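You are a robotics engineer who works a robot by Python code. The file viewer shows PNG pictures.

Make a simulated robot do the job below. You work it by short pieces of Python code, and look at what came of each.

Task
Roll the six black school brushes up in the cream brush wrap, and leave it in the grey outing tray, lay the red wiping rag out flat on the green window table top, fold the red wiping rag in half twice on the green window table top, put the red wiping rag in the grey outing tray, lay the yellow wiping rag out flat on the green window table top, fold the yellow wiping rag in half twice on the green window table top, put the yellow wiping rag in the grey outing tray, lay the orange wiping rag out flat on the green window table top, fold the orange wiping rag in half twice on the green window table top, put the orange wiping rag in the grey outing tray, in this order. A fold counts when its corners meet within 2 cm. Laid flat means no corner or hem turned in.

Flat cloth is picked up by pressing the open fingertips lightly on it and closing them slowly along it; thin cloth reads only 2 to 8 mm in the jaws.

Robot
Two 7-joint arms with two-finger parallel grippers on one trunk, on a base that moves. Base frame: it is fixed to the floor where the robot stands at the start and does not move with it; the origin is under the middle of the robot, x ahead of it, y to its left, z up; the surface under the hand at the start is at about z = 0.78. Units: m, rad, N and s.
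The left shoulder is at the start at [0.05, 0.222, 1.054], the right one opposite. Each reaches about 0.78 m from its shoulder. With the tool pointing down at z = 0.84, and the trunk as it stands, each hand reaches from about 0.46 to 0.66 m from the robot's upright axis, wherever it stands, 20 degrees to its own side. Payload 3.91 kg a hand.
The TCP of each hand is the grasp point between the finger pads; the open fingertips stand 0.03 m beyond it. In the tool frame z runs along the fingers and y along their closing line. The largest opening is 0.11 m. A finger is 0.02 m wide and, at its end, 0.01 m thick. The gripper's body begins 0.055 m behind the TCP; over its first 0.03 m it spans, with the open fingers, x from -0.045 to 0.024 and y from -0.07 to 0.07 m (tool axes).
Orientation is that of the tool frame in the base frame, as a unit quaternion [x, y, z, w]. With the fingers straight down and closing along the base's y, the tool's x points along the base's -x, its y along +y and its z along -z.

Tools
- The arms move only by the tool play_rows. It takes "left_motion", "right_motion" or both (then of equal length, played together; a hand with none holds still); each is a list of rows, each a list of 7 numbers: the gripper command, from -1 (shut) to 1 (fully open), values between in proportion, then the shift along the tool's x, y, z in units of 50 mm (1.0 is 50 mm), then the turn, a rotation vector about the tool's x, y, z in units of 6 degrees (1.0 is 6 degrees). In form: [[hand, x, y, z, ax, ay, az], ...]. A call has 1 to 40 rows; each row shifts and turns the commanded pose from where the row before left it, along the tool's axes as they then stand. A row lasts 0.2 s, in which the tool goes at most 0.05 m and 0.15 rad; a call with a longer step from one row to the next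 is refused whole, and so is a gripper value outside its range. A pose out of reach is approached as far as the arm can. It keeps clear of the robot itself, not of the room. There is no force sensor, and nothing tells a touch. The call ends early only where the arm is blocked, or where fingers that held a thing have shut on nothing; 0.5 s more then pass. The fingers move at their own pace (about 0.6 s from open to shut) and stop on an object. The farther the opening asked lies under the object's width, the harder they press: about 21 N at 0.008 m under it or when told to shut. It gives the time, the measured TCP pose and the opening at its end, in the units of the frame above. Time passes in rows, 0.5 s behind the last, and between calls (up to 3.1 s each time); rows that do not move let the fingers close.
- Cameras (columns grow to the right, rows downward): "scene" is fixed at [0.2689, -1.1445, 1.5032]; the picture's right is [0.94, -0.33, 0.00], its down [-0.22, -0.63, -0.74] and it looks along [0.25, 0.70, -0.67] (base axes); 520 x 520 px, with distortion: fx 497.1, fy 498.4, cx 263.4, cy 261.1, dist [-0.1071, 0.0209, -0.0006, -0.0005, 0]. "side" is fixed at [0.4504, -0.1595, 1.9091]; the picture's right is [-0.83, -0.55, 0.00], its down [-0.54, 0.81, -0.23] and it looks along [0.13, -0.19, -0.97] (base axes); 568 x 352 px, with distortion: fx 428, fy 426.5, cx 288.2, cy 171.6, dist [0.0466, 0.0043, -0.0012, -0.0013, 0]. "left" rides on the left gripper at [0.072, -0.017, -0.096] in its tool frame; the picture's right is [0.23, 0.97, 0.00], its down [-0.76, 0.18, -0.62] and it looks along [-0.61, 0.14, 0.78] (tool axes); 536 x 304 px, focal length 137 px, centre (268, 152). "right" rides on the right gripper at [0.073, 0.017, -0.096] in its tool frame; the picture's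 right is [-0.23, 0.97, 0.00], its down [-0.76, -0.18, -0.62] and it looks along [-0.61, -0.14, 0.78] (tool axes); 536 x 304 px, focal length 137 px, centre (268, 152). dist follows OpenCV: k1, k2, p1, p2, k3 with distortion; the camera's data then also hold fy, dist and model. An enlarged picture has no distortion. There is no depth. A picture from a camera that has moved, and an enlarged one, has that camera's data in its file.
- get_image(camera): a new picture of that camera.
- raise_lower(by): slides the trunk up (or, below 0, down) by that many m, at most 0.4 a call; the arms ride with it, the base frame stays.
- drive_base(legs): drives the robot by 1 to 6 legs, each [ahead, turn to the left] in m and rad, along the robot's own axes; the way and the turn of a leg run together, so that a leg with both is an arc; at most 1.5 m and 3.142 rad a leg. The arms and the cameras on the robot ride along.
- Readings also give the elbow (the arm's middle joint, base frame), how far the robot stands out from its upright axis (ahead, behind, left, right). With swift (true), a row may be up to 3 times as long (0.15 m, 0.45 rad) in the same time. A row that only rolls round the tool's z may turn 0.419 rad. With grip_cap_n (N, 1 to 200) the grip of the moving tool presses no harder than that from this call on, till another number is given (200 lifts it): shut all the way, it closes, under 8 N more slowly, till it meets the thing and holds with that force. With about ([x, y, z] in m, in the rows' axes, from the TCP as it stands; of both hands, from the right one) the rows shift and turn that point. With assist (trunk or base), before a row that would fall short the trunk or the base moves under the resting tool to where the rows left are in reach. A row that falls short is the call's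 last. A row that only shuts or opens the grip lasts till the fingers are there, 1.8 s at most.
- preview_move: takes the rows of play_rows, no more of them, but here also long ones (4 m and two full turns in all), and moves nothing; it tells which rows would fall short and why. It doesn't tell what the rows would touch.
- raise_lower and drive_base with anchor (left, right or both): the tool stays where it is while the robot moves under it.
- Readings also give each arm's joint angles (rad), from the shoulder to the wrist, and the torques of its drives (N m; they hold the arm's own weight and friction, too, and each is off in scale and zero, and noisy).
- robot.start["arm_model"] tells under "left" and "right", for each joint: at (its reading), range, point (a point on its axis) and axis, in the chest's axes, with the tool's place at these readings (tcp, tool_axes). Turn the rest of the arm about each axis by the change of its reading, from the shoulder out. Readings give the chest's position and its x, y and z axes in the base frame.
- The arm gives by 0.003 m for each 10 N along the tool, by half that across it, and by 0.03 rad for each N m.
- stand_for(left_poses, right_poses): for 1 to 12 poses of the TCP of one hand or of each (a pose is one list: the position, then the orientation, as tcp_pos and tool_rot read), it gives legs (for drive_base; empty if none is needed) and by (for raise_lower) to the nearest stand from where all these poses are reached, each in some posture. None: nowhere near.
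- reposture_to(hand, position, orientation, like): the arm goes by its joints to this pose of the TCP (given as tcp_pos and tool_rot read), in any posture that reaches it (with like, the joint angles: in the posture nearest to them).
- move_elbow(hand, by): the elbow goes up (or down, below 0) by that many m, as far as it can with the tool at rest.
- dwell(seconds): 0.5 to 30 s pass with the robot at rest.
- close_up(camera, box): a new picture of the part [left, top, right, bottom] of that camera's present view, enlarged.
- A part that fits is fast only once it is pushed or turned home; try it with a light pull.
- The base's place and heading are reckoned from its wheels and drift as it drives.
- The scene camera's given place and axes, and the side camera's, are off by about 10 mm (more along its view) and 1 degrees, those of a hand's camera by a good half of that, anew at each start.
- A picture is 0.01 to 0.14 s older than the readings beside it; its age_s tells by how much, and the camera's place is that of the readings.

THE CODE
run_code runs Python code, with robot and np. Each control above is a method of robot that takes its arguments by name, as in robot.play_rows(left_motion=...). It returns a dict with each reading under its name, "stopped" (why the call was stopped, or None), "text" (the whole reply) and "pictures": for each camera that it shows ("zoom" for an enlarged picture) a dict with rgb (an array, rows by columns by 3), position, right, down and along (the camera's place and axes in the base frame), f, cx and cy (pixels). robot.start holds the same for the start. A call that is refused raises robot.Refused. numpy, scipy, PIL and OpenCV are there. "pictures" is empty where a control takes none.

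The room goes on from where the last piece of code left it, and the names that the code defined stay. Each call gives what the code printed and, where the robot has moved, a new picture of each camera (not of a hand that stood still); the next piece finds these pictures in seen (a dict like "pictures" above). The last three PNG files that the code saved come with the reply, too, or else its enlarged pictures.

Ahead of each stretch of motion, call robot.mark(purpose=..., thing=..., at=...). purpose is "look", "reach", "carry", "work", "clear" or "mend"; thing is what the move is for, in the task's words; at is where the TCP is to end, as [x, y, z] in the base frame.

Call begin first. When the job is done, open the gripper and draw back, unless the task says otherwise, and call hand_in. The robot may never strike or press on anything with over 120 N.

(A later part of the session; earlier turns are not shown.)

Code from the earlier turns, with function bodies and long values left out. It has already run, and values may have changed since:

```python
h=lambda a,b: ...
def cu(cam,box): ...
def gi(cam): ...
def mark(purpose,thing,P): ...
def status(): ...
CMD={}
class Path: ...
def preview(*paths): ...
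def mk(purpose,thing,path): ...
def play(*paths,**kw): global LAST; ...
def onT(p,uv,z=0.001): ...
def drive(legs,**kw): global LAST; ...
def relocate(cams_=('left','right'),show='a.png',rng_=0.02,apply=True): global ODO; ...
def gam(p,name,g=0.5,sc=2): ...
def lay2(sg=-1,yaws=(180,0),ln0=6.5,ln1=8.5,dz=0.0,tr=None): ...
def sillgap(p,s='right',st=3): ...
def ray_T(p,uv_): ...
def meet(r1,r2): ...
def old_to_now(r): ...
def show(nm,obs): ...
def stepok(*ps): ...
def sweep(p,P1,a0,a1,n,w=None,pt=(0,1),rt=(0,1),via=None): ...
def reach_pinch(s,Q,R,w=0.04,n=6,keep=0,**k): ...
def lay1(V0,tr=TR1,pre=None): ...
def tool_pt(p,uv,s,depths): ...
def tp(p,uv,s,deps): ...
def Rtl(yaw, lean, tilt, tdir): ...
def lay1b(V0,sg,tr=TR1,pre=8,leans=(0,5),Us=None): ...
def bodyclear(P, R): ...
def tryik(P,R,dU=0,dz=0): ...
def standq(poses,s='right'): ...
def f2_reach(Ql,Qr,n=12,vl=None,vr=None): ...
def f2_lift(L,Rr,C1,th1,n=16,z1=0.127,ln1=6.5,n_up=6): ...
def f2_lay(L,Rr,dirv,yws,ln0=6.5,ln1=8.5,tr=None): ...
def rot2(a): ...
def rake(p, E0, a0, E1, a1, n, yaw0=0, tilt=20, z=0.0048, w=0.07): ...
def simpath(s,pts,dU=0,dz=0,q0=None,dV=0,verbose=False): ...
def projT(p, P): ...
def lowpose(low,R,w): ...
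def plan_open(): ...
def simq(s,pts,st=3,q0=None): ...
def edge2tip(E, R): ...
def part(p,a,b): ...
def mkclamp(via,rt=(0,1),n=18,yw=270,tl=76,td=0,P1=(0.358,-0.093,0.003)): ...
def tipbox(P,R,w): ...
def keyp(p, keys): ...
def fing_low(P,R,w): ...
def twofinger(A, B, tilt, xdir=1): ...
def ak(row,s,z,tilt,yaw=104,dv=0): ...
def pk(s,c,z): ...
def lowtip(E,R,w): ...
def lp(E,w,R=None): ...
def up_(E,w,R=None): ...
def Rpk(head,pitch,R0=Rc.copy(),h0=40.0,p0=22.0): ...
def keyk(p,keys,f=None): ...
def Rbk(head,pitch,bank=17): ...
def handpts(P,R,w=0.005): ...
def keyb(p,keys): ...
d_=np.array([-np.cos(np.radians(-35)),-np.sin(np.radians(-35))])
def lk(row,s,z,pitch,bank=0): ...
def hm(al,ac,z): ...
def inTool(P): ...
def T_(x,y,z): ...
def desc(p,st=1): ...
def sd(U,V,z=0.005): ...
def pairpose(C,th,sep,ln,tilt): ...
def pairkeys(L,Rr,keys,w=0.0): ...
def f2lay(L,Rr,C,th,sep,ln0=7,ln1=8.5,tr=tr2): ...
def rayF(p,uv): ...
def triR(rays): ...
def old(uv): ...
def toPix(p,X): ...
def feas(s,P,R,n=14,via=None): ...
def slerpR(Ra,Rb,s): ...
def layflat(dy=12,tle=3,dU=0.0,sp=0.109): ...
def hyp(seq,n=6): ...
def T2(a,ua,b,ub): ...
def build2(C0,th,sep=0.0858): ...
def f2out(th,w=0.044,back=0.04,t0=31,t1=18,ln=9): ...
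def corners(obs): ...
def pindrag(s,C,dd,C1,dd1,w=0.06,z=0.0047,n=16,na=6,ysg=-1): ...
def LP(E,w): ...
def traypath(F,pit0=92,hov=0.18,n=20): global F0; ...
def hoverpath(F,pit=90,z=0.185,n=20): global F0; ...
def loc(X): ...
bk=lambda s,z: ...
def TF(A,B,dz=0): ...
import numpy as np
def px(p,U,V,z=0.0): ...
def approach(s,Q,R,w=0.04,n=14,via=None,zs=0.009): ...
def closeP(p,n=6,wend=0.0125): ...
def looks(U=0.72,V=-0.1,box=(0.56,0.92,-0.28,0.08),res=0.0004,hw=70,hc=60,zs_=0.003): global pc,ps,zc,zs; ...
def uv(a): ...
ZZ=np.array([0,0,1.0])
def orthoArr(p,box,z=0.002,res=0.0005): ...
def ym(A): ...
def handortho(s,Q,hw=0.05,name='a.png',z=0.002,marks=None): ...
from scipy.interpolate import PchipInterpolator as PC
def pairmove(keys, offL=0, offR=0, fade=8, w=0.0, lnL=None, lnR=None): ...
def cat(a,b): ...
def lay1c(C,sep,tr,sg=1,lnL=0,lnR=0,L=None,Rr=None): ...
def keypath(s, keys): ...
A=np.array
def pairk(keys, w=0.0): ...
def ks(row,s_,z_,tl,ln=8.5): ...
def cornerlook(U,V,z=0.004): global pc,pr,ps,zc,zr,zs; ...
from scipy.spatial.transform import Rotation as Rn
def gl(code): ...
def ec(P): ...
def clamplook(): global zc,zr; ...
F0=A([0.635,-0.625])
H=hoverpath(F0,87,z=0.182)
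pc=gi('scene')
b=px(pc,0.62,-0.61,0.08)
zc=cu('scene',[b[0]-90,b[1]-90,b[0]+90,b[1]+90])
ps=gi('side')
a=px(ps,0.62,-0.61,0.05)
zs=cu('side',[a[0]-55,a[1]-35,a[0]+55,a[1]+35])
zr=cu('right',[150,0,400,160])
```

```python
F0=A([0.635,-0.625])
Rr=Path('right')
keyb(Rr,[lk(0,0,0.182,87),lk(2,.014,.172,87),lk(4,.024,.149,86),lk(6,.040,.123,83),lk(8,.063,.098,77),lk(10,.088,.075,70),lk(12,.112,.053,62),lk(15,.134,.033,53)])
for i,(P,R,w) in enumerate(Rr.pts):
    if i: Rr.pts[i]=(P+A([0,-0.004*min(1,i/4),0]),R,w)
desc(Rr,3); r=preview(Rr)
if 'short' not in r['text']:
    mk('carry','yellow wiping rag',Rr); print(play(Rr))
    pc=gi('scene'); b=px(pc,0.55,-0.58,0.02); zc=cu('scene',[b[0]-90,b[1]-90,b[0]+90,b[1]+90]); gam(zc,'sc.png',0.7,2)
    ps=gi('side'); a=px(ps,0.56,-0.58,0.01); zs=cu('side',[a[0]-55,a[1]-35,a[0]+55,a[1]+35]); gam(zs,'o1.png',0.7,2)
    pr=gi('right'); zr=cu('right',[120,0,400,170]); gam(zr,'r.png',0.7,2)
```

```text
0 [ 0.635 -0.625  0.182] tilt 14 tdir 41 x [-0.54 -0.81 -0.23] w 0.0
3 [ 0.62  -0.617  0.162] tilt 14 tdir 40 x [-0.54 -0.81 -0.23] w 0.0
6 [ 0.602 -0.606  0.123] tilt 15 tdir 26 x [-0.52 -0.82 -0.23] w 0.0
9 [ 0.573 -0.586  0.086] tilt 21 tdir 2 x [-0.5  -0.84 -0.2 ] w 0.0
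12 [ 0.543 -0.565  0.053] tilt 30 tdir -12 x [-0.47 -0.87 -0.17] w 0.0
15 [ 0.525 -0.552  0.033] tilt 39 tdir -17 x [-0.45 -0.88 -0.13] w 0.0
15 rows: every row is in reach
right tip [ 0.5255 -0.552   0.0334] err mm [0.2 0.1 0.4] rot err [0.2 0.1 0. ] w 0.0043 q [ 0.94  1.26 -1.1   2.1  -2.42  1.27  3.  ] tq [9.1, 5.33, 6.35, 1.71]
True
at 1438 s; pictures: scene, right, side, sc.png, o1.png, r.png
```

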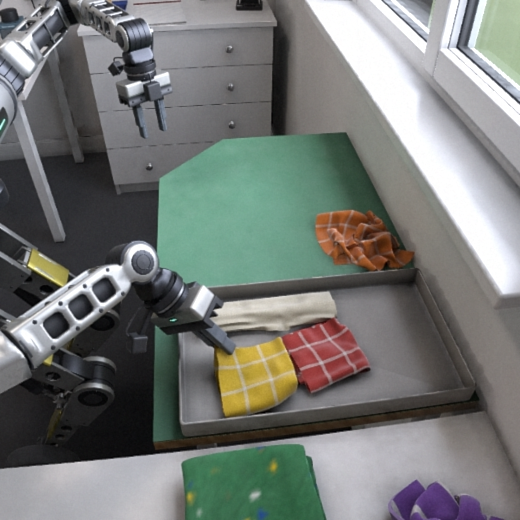

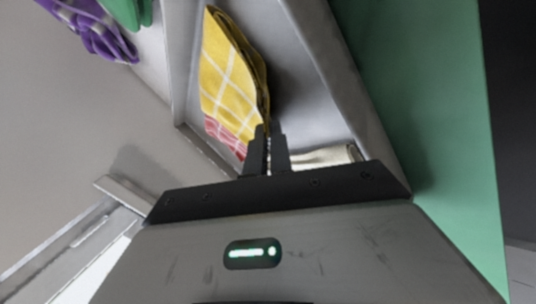

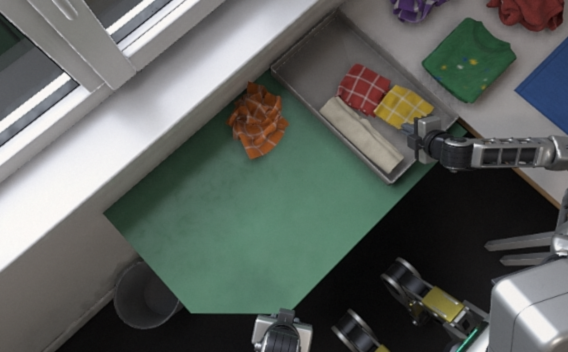

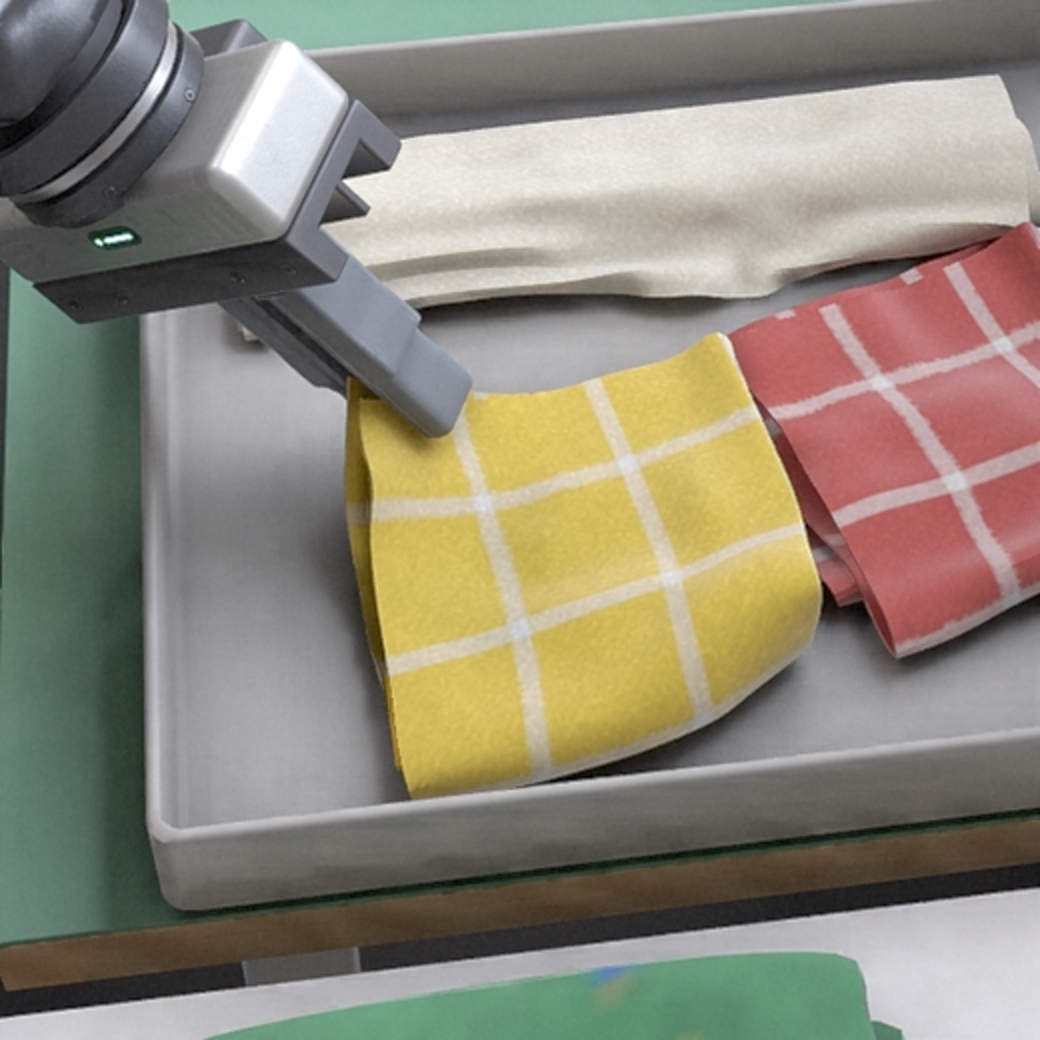

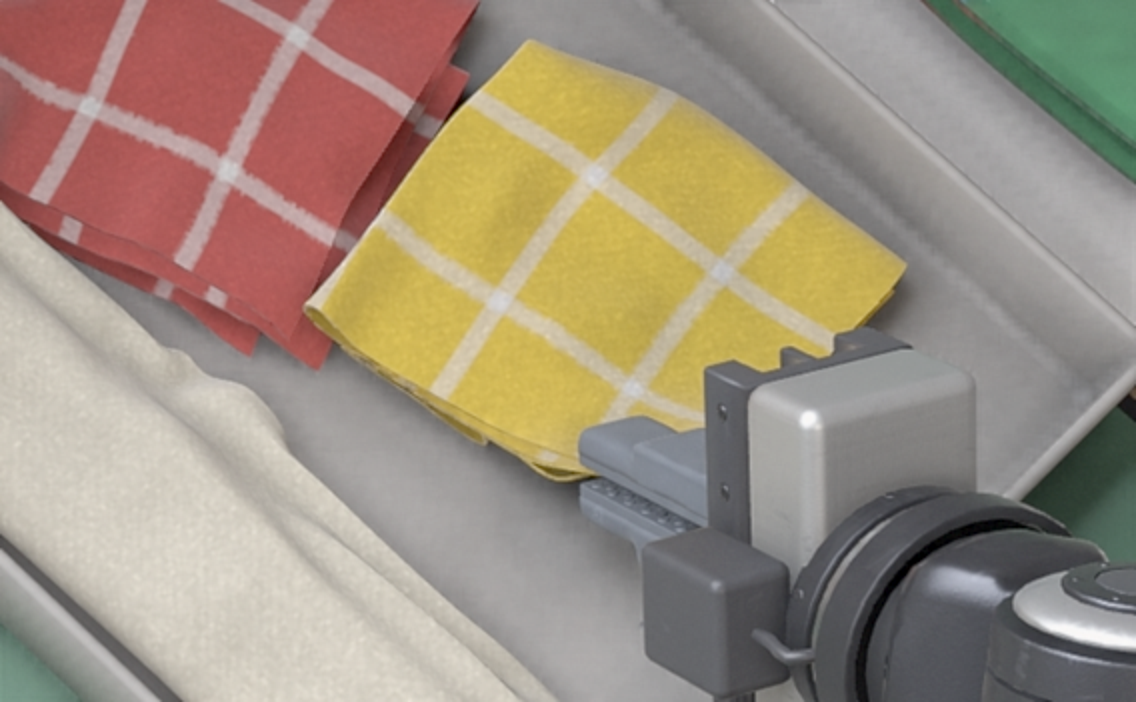

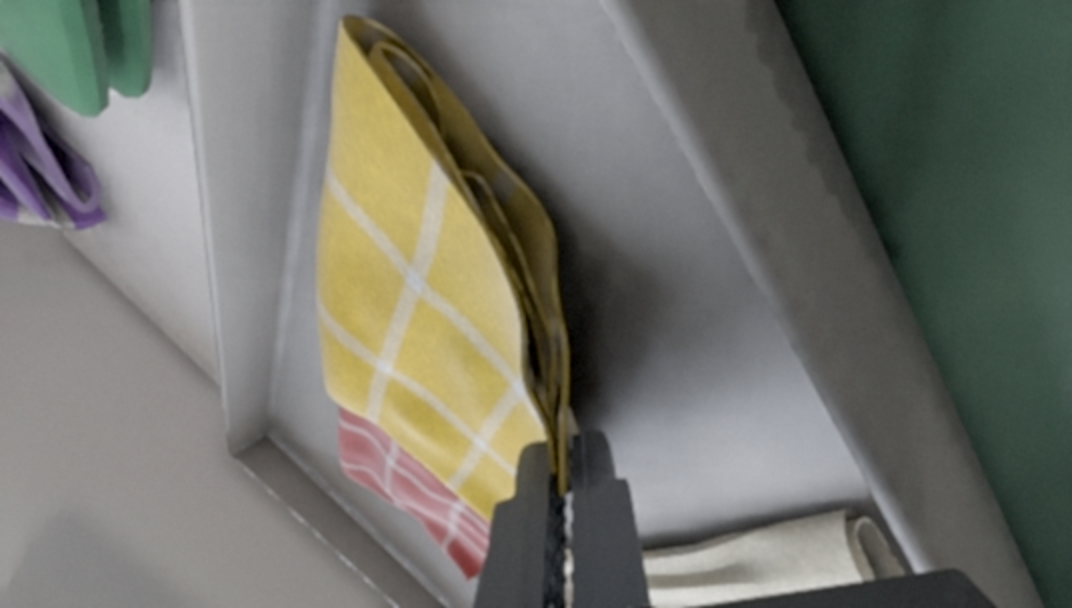

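```python
a=px(ps,0.575,-0.545,0.015); zs=cu('side',[a[0]-26,a[1]-17,a[0]+26,a[1]+17]); gam(zs,'o1.png',0.7,2)
pl=gi('left'); b=px(pl,0.575,-0.545,0.015); print(b)
try:
    zl=cu('left',[b[0]-25,b[1]-15,b[0]+25,b[1]+15]); gam(zl,'l.png',0.7,2)
except Exception as e: print(e)
b=px(pr,0.575,-0.56,0.01); print(b); zr=cu('right',[b[0]-45,b[1]-28,b[0]+45,b[1]+28]); gam(zr,'r.png',0.6,2)
```

```text
[200.1495 208.5324]
[256.7507 123.3189]
at 1438 s; pictures: o1.png, l.png, r.png
```

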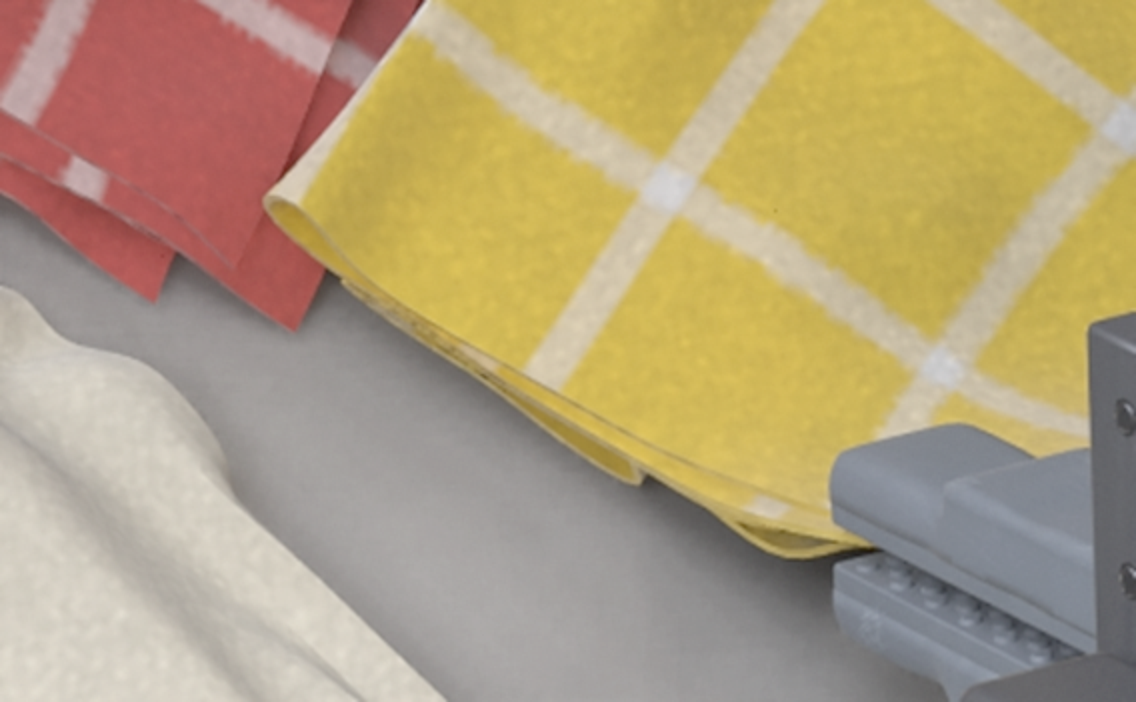

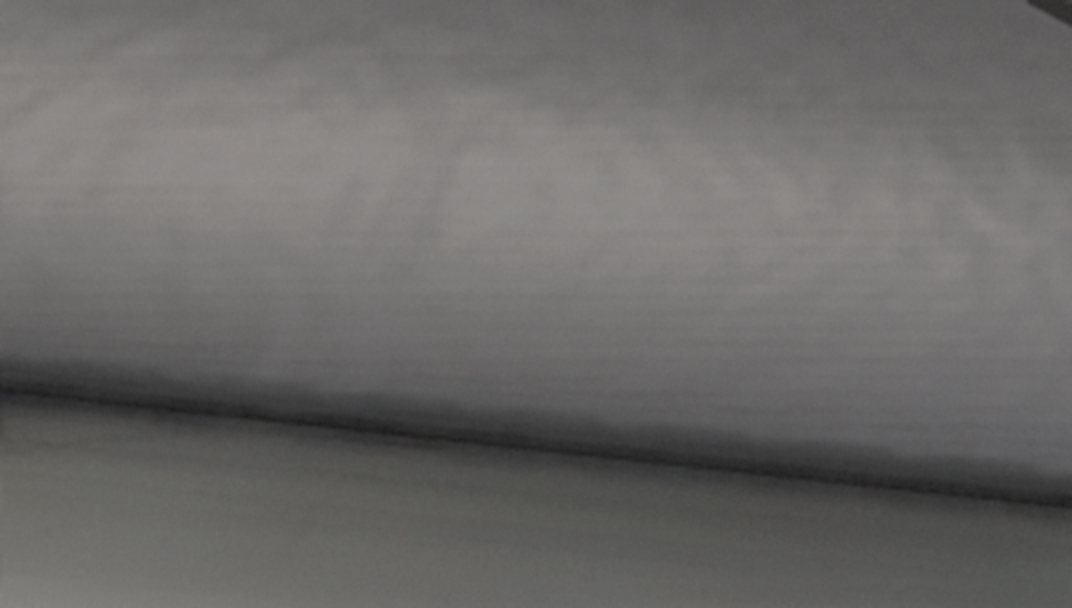

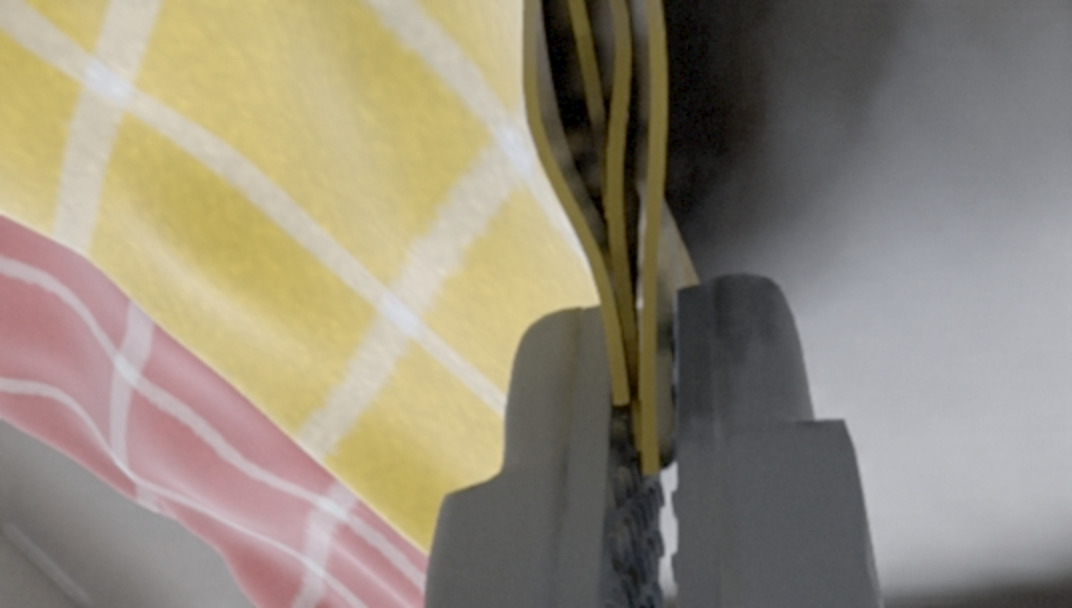

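```python
def Rf(head,pitch,beta=15):
    a=uv(head)*np.cos(np.radians(pitch))-ZZ*np.sin(np.radians(pitch)); l=uv(head+90); n=np.cross(a,l); b=np.radians(beta)
    return np.column_stack([np.sin(b)*a-np.cos(b)*l,-n,np.cos(b)*a+np.sin(b)*l])
print(np.degrees(Rn.from_matrix(Rf(-40,53).T@CMD['right'][1]).as_rotvec()))
def keyf(keys,s='right',p=None):
    K=np.array(keys,float); f=PC(K[:,0],K[:,1:])
    if p is None: p=Path(s)
    for i in range(1,int(K[-1,0])+1):
        U,V,z,hd,pt,be,w=f(i); p.add(A([U,V,z]),Rf(hd,pt,be),float(w))
    return p
Pc=CMD['right'][0]
k1=[(0,*Pc,-40,53,15,0),(3,0.548,-0.568,0.068,-40,66,15,0),(6,0.572,-0.584,0.125,-39,79,15,0),(9,0.58,-0.59,0.18,-32,87,14,0),(12,0.578,-0.59,0.205,-11,89,12,0),
    (20,0.572,-0.592,0.21,52,92,9,0),(28,0.598,-0.61,0.198,114,99,11,0),(32,0.612,-0.62,0.184,136,102,12,0)]
Rr=keyf(k1); print(stepok(Rr))
k2=[(0,0.612,-0.62,0.184,136,102,12,0)]+[(r_,*(A([0.612,-0.62])+d_*s_),z_,hd,180-p_,be,0) for r_,s_,z_,p_,hd,be in [(2,.004,.160,78,136,12),(4,.018,.140,76,137,13),(6,.038,.118,73,138,14),(8,.060,.095,69,139,15),(10,.082,.073,64,140,15),(12,.104,.052,58,141,15),(15,.124,.033,52,142,15)]]
full=Path('right'); full.pts=list(Rr.pts); keyf(k2,p=full)
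bad,Qq=simpath('right',full.pts); print(bad); print(np.round(np.array(Qq)[::5],2)); r=preview(Rr); r2=preview(full)
```

```text
[-0.7316  1.0803 -5.5574]
max step 0.144 0.024
True
[]
[[ 0.79  1.23 -0.94  2.1  -2.44  1.3   2.96]
 [ 1.06  1.06 -0.75  1.63 -1.91  1.59  2.63]
 [ 1.44  0.84 -0.79  1.09 -1.82  1.96  2.22]
 [ 1.77  0.75 -1.33  0.79 -1.54  1.97  1.46]
 [ 1.9   0.65 -1.69  0.67 -1.39  1.97  0.71]
 [ 1.91  0.53 -1.83  0.56 -1.46  1.94 -0.05]
 [ 1.92  0.59 -1.87  0.75 -1.56  1.8  -0.52]
 [ 1.88  0.7  -1.89  0.99 -1.61  1.68 -0.54]
 [ 1.87  0.84 -1.96  1.48 -1.77  1.6  -0.19]
 [ 1.81  0.88 -2.07  1.88 -2.07  1.58  0.23]]
32 rows: every row is in reach
47 rows: every row is in reach
at 1438 s; pictures: scene, side
```

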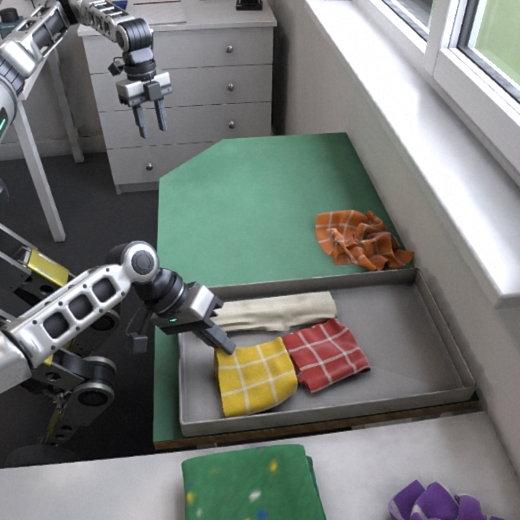

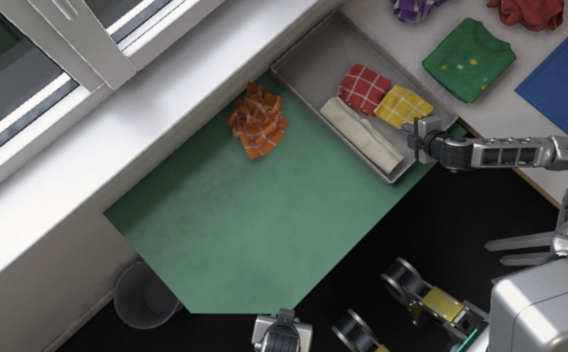

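```python
off=Rn.from_matrix(Rf(-40,53).T@CMD['right'][1]).as_rotvec()
for i in range(1,8):
    P,R,w=Rr.pts[i]; Rr.pts[i]=(P,R@Rn.from_rotvec(off*(1-i/8)).as_matrix(),w)
print(stepok(Rr)); r=preview(Rr)
def traylook(U=0.6,V=-0.6,z=0.06,rb=[150,0,400,160]):
    global zc,zs,zr,pc,ps,pr
    pc=gi('scene'); b=px(pc,U,V,z); zc=cu('scene',[b[0]-90,b[1]-90,b[0]+90,b[1]+90]); gam(zc,'sc.png',0.7,2)
    ps=gi('side'); a=px(ps,U,V,z*0.6); zs=cu('side',[a[0]-55,a[1]-35,a[0]+55,a[1]+35]); gam(zs,'o1.png',0.7,2)
    pr=gi('right'); zr=cu('right',rb); gam(zr,'r.png',0.7,2)
if 'short' not in r['text']:
    mk('mend','yellow wiping rag',Rr); print(play(Rr)); traylook()
```

```text
max step 0.144 0.024
True
32 rows: every row is in reach
right tip [ 0.6115 -0.6197  0.1847] err mm [-0.5  0.3  0.7] rot err [0.1 0.1 0.1] w 0.0043 q [ 1.86  0.64 -1.72  0.83 -1.72  1.79 -0.65] tq [14.76, -2.21, 4.32, -0.42]
True
at 1445 s; pictures: scene, right, side, sc.png, o1.png, r.png
```

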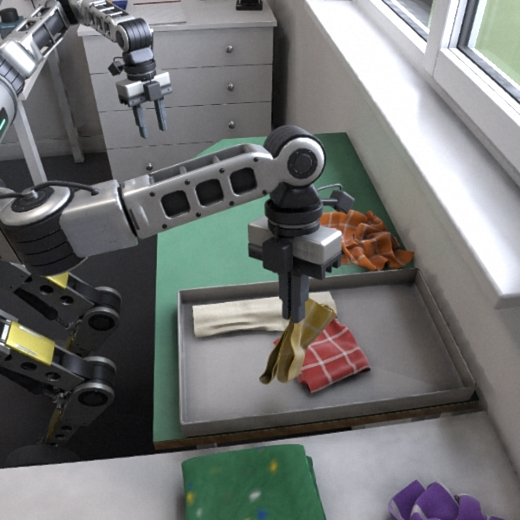

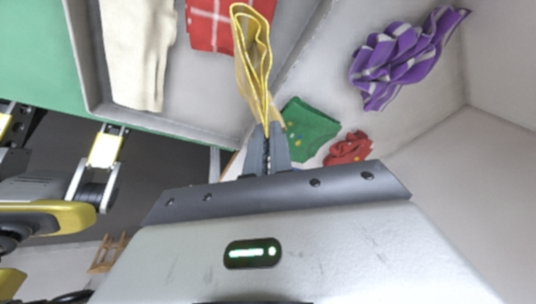

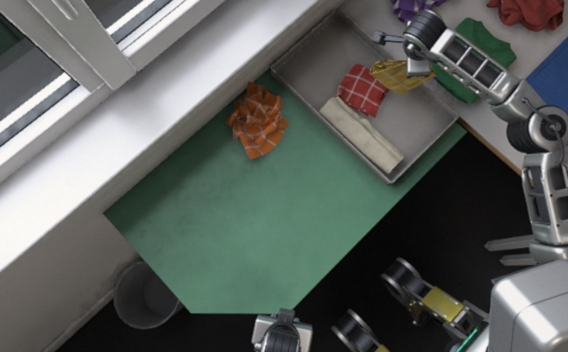

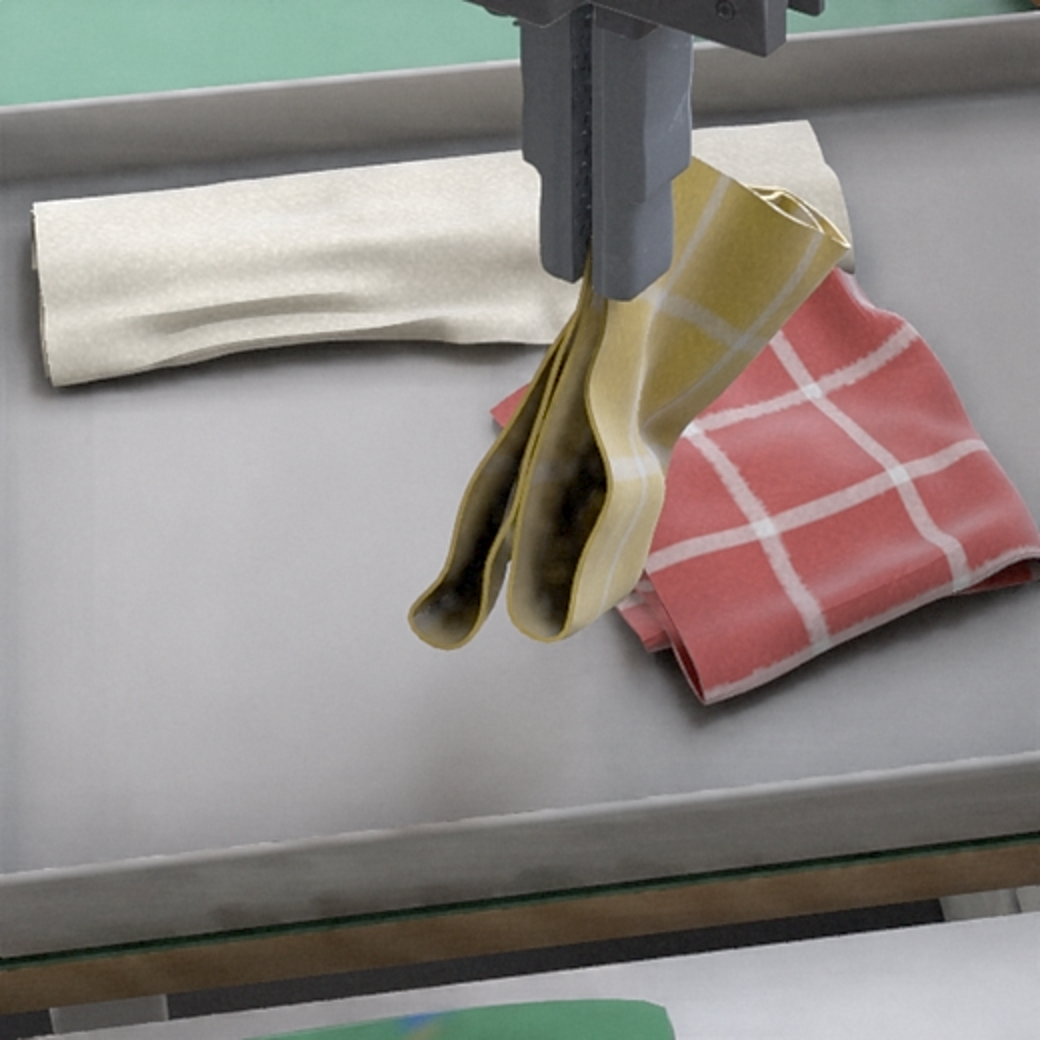

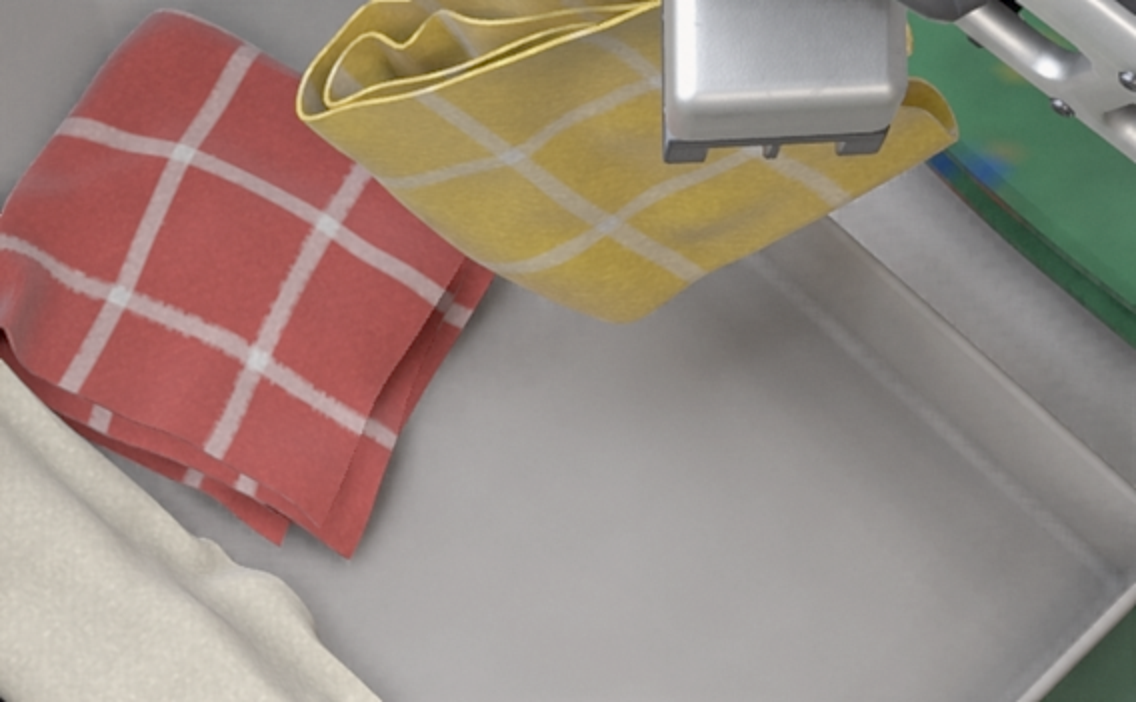

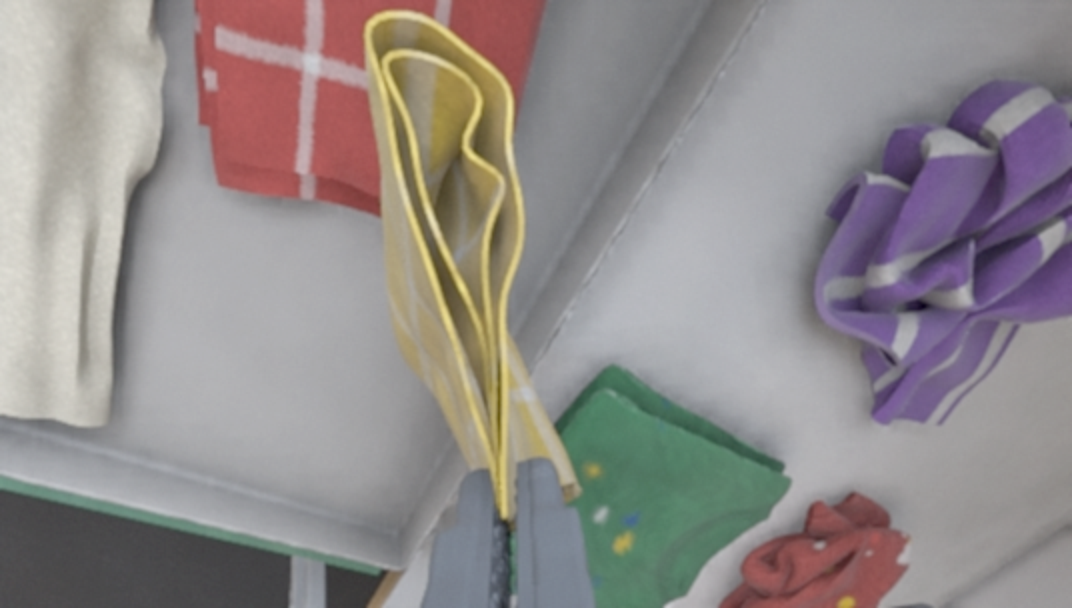

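```python
print('left',T2(zs,(302,118),zr,(372,22)))
print('right (near half)',T2(zc,(410,618),zs,(957,138)))
o,d=rayF(zs,h(622,322)); print([ (np.round(o+d*(z_-o[2])/d[2],3),np.round(np.array(projT(zc,o+d*(z_-o[2])/d[2]))*2)) for z_ in (0.02,0.03,0.04,0.05)])
print('red stack',onT(zs,h(349,558),0.008),onT(zs,h(281,545),0.005),onT(zs,h(320,528),0.011))
```

```text
left (array([ 0.6792, -0.5534,  0.1267]), 1.3)
right (near half) (array([ 0.5618, -0.671 ,  0.1246]), 0.0)
[(array([ 0.598, -0.626,  0.02 ]), array([522., 675.])), (array([ 0.597, -0.62 ,  0.03 ]), array([516., 640.])), (array([ 0.596, -0.615,  0.04 ]), array([510., 603.])), (array([ 0.595, -0.61 ,  0.05 ]), array([504., 567.]))]
red stack [ 0.6044 -0.5251  0.008 ] [ 0.6204 -0.5154  0.005 ] [ 0.6156 -0.5244  0.011 ]
at 1445 s; pictures: none, as the robot has not moved
```

```python
Fq=A([0.643,-0.636]); dq=uv(155)[:2]
def kq(r_,s_,z_,p_,hd,be): return (r_,*(Fq+dq*s_),z_,hd,180-p_,be,0)
k2=[(0,0.612,-0.62,0.184,136,102,12,0),kq(3,0.004,.180,74,142,11),kq(5,.012,.159,73,144,10),kq(7,.035,.143,71,145,10),kq(9,.06,.124,69,146,10),kq(11,.085,.10,66,147,10),kq(13,.11,.075,62,148,10),kq(15,.134,.052,57,148,10),kq(18,.156,.033,52,148,10)]
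full=keyf(k2); print(stepok(full)); r=preview(full)
Rr=Path('right'); Rr.pts=full.pts[:12]
if 'short' not in r['text']:
    mk('carry','yellow wiping rag',full); print(play(Rr)); traylook(0.58,-0.6,0.04,[130,0,400,170])
```

```text
max step 0.053 0.019
True
18 rows: every row is in reach
right tip [ 0.5651 -0.6002  0.1004] err mm [-0.9 -0.2  0.4] rot err [-0.1  0.3 -0.3] w 0.0043 q [ 1.8   0.99 -1.81  1.61 -1.9   1.54 -0.33] tq [11.45, -1.77, 6.75, 0.15]
True
at 1448 s; pictures: scene, right, side, sc.png, o1.png, r.png
```

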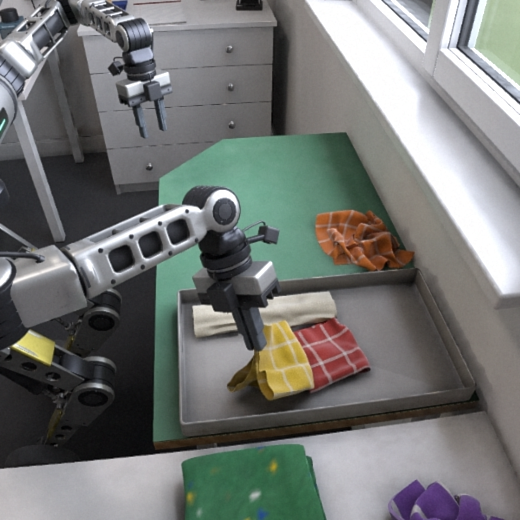

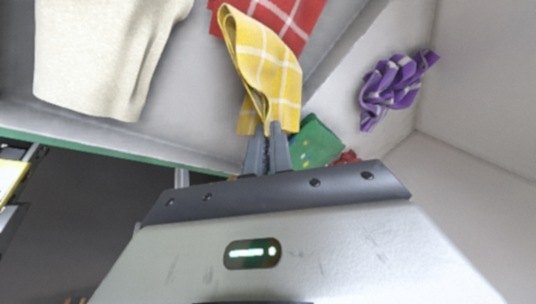

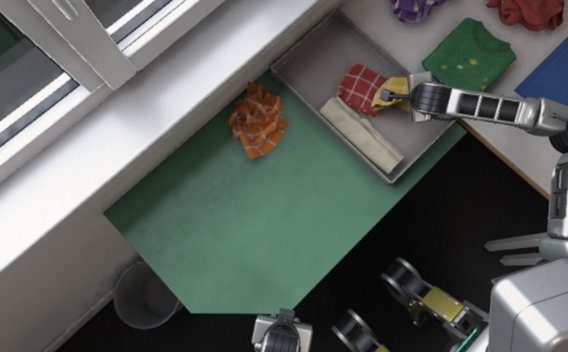

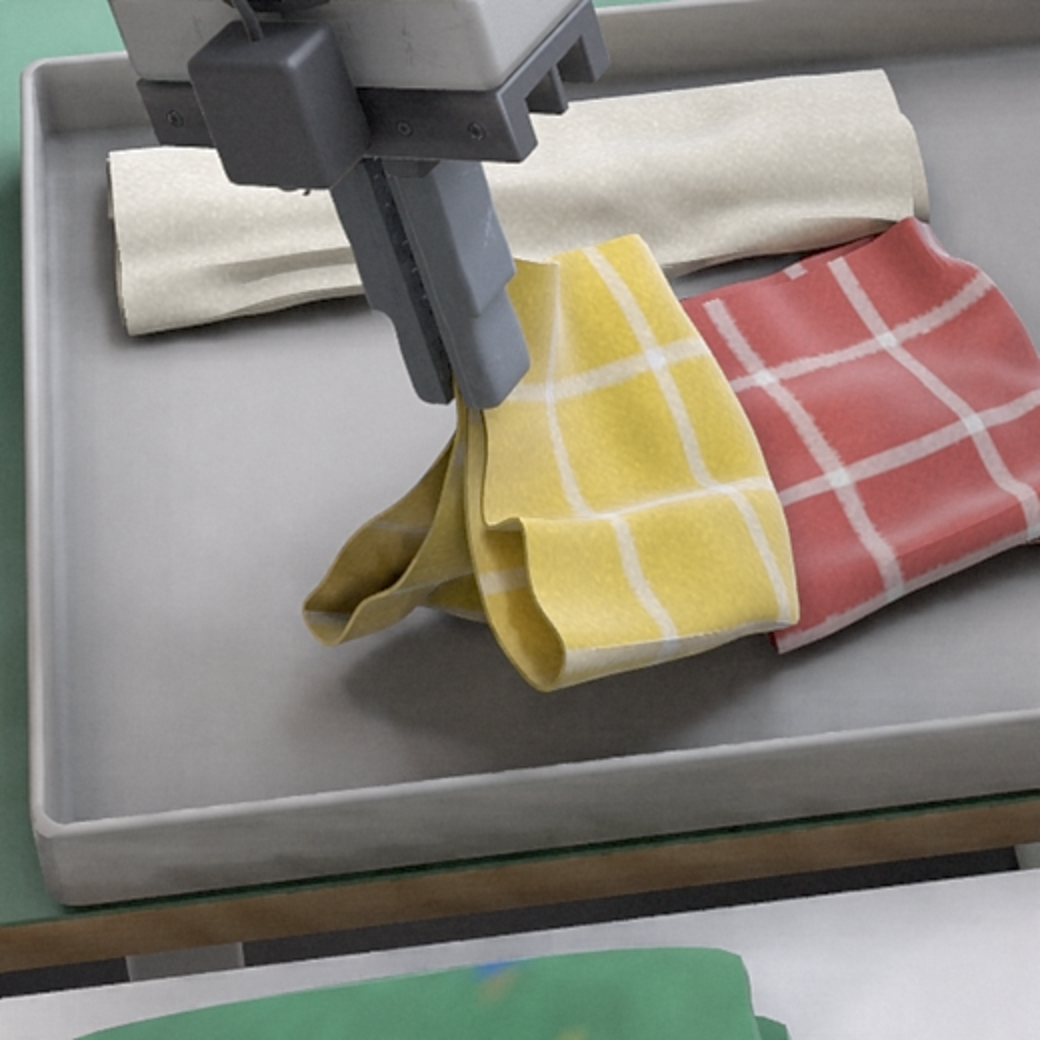

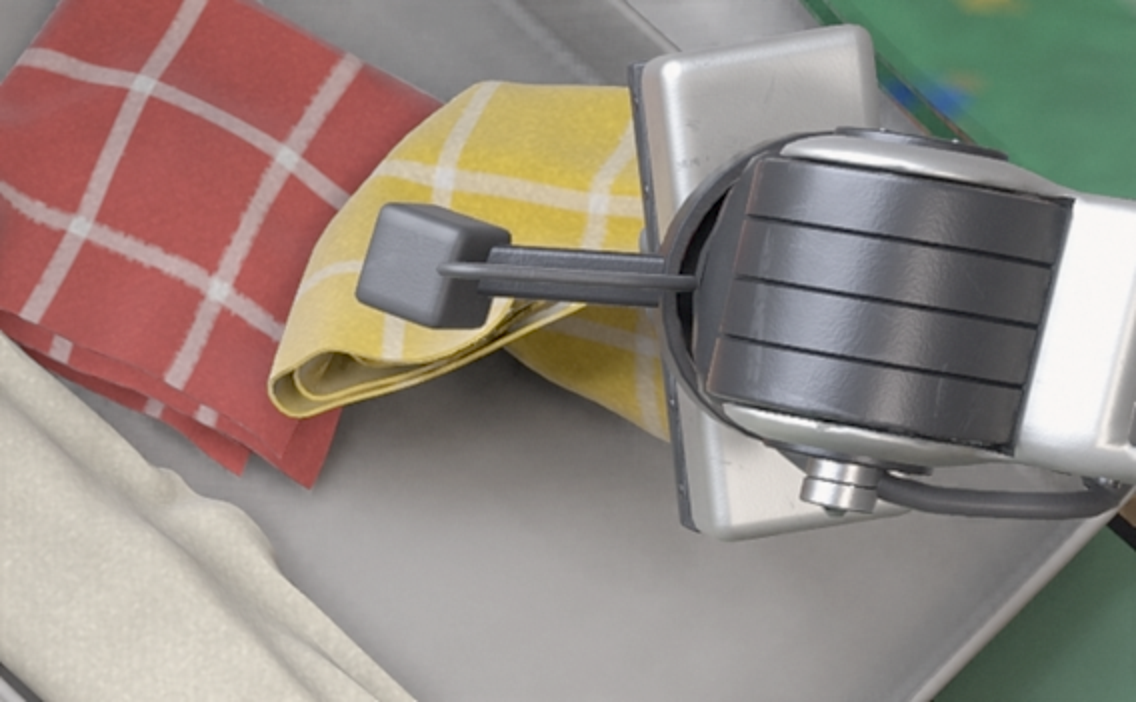

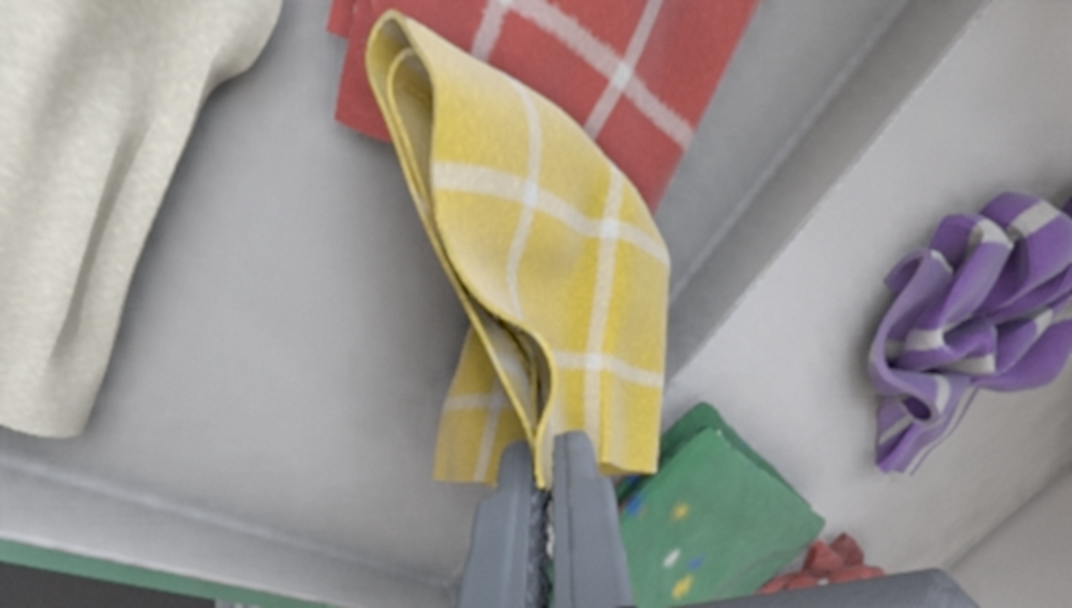

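```python
Pc=CMD['right'][0]
Rr=keyf([(0,*Pc,147,114,10,0),(3,0.578,-0.606,0.142,147,110,10,0),(6,0.608,-0.62,0.174,146,108,10,0),(9,0.640,-0.635,0.178,146,108,10,0),(10,0.644,-0.637,0.176,146,108,10,0)])
r=preview(Rr)
if 'short' not in r['text']:
    mk('mend','yellow wiping rag',Rr); print(play(Rr)); traylook(0.62,-0.62,0.05,[130,0,400,170])
```

```text
10 rows: every row is in reach
right tip [ 0.6433 -0.6372  0.1762] err mm [-0.7 -0.2  0.2] rot err [ 0.  -0.1  0. ] w 0.0043 q [ 1.84  0.68 -1.73  0.85 -1.76  1.61 -0.81] tq [15.64, -1.03, 4.17, -0.05]
True
at 1452 s; pictures: scene, right, side, sc.png, o1.png, r.png
```

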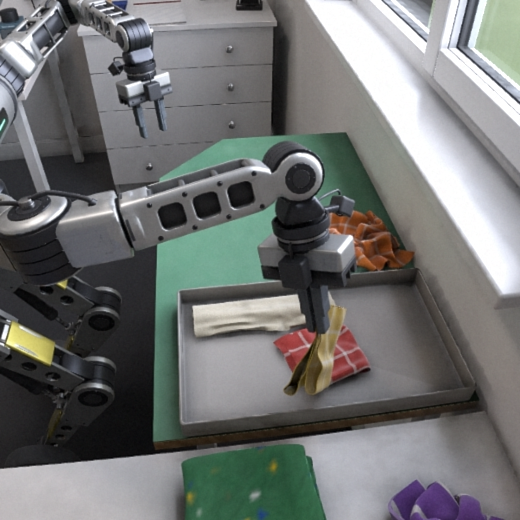

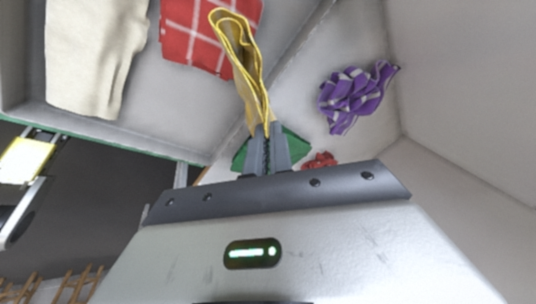

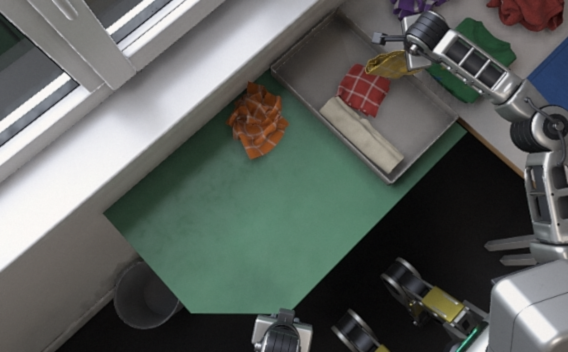

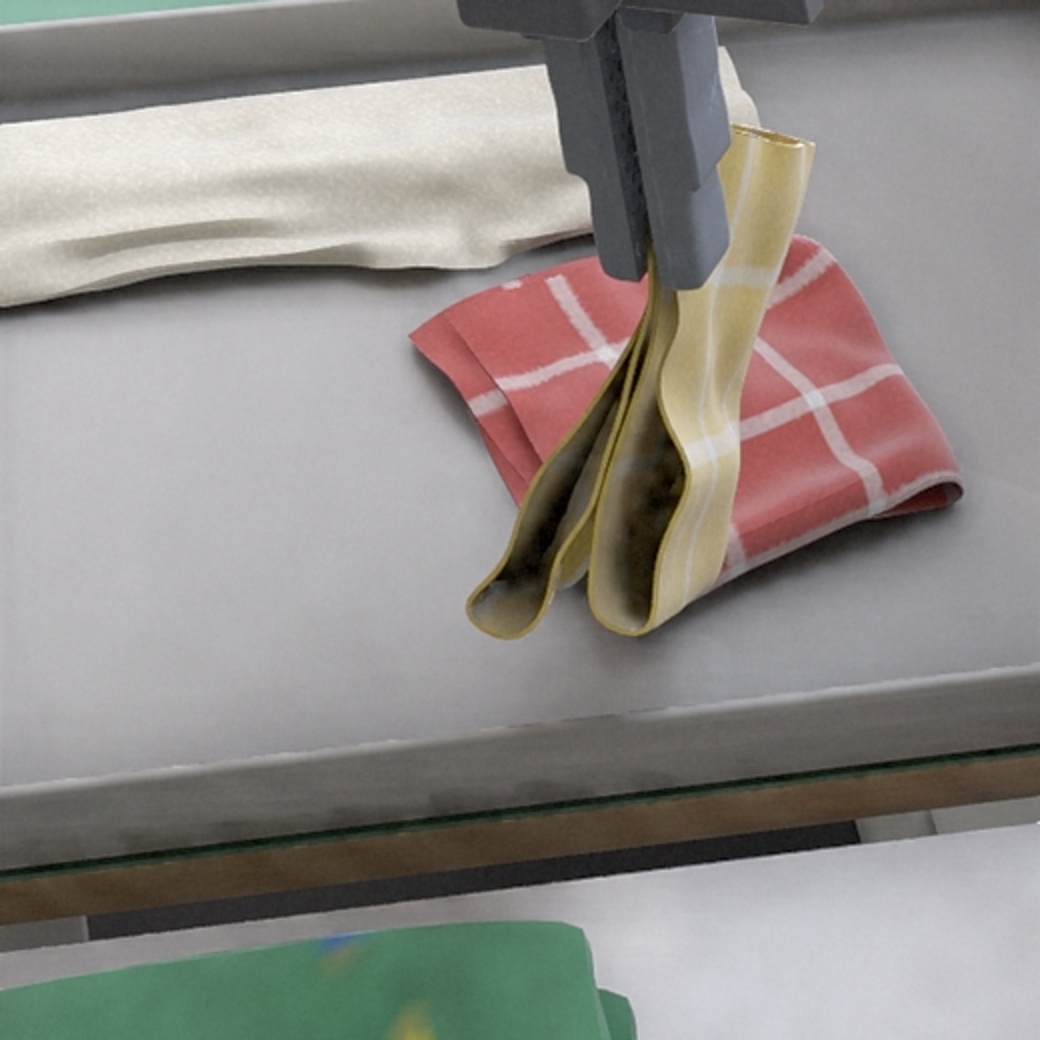

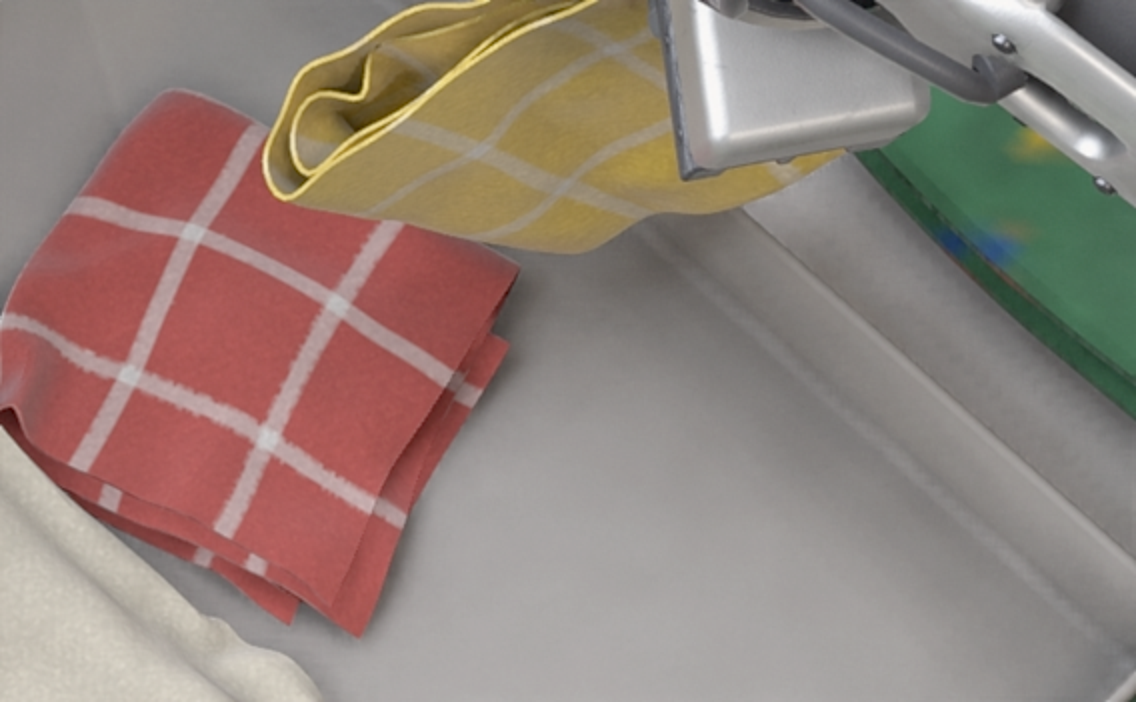

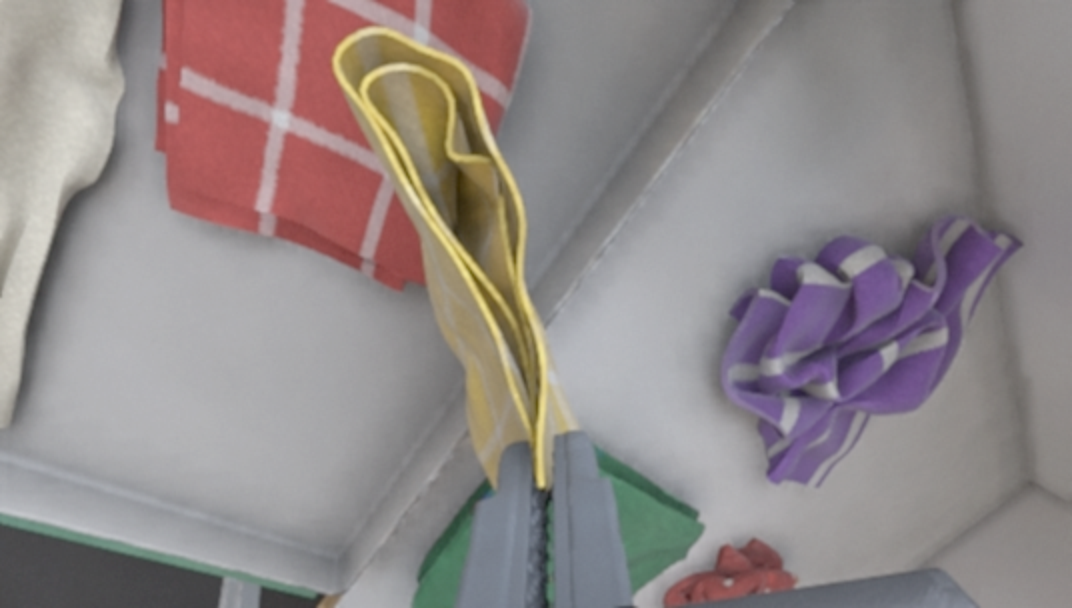

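```python
o,d=rayF(zs,h(585,252)); print([ (np.round(o+d*(z_-o[2])/d[2],3),np.round(np.array(projT(zc,o+d*(z_-o[2])/d[2]))*2)) for z_ in (0.015,0.02,0.025,0.03,0.035,0.04)])
b=px(pc,0.635,-0.645,0.025); zc2=cu('scene',[b[0]-30,b[1]-30,b[0]+30,b[1]+30]); gam(zc2,'sc.png',0.6,2)
a=px(ps,0.635,-0.645,0.025); zs2=cu('side',[a[0]-22,a[1]-14,a[0]+22,a[1]+14]); gam(zs2,'o1.png',0.6,2)
pl=gi('left'); b=px(pl,0.635,-0.645,0.025); print(b)
```

```text
[(array([ 0.639, -0.652,  0.015]), array([600., 676.])), (array([ 0.638, -0.649,  0.02 ]), array([597., 658.])), (array([ 0.637, -0.646,  0.025]), array([594., 639.])), (array([ 0.637, -0.644,  0.03 ]), array([590., 621.])), (array([ 0.636, -0.641,  0.035]), array([587., 603.])), (array([ 0.635, -0.638,  0.04 ]), array([584., 584.]))]
[200.4651 219.3478]
at 1452 s; pictures: sc.png, o1.png
```

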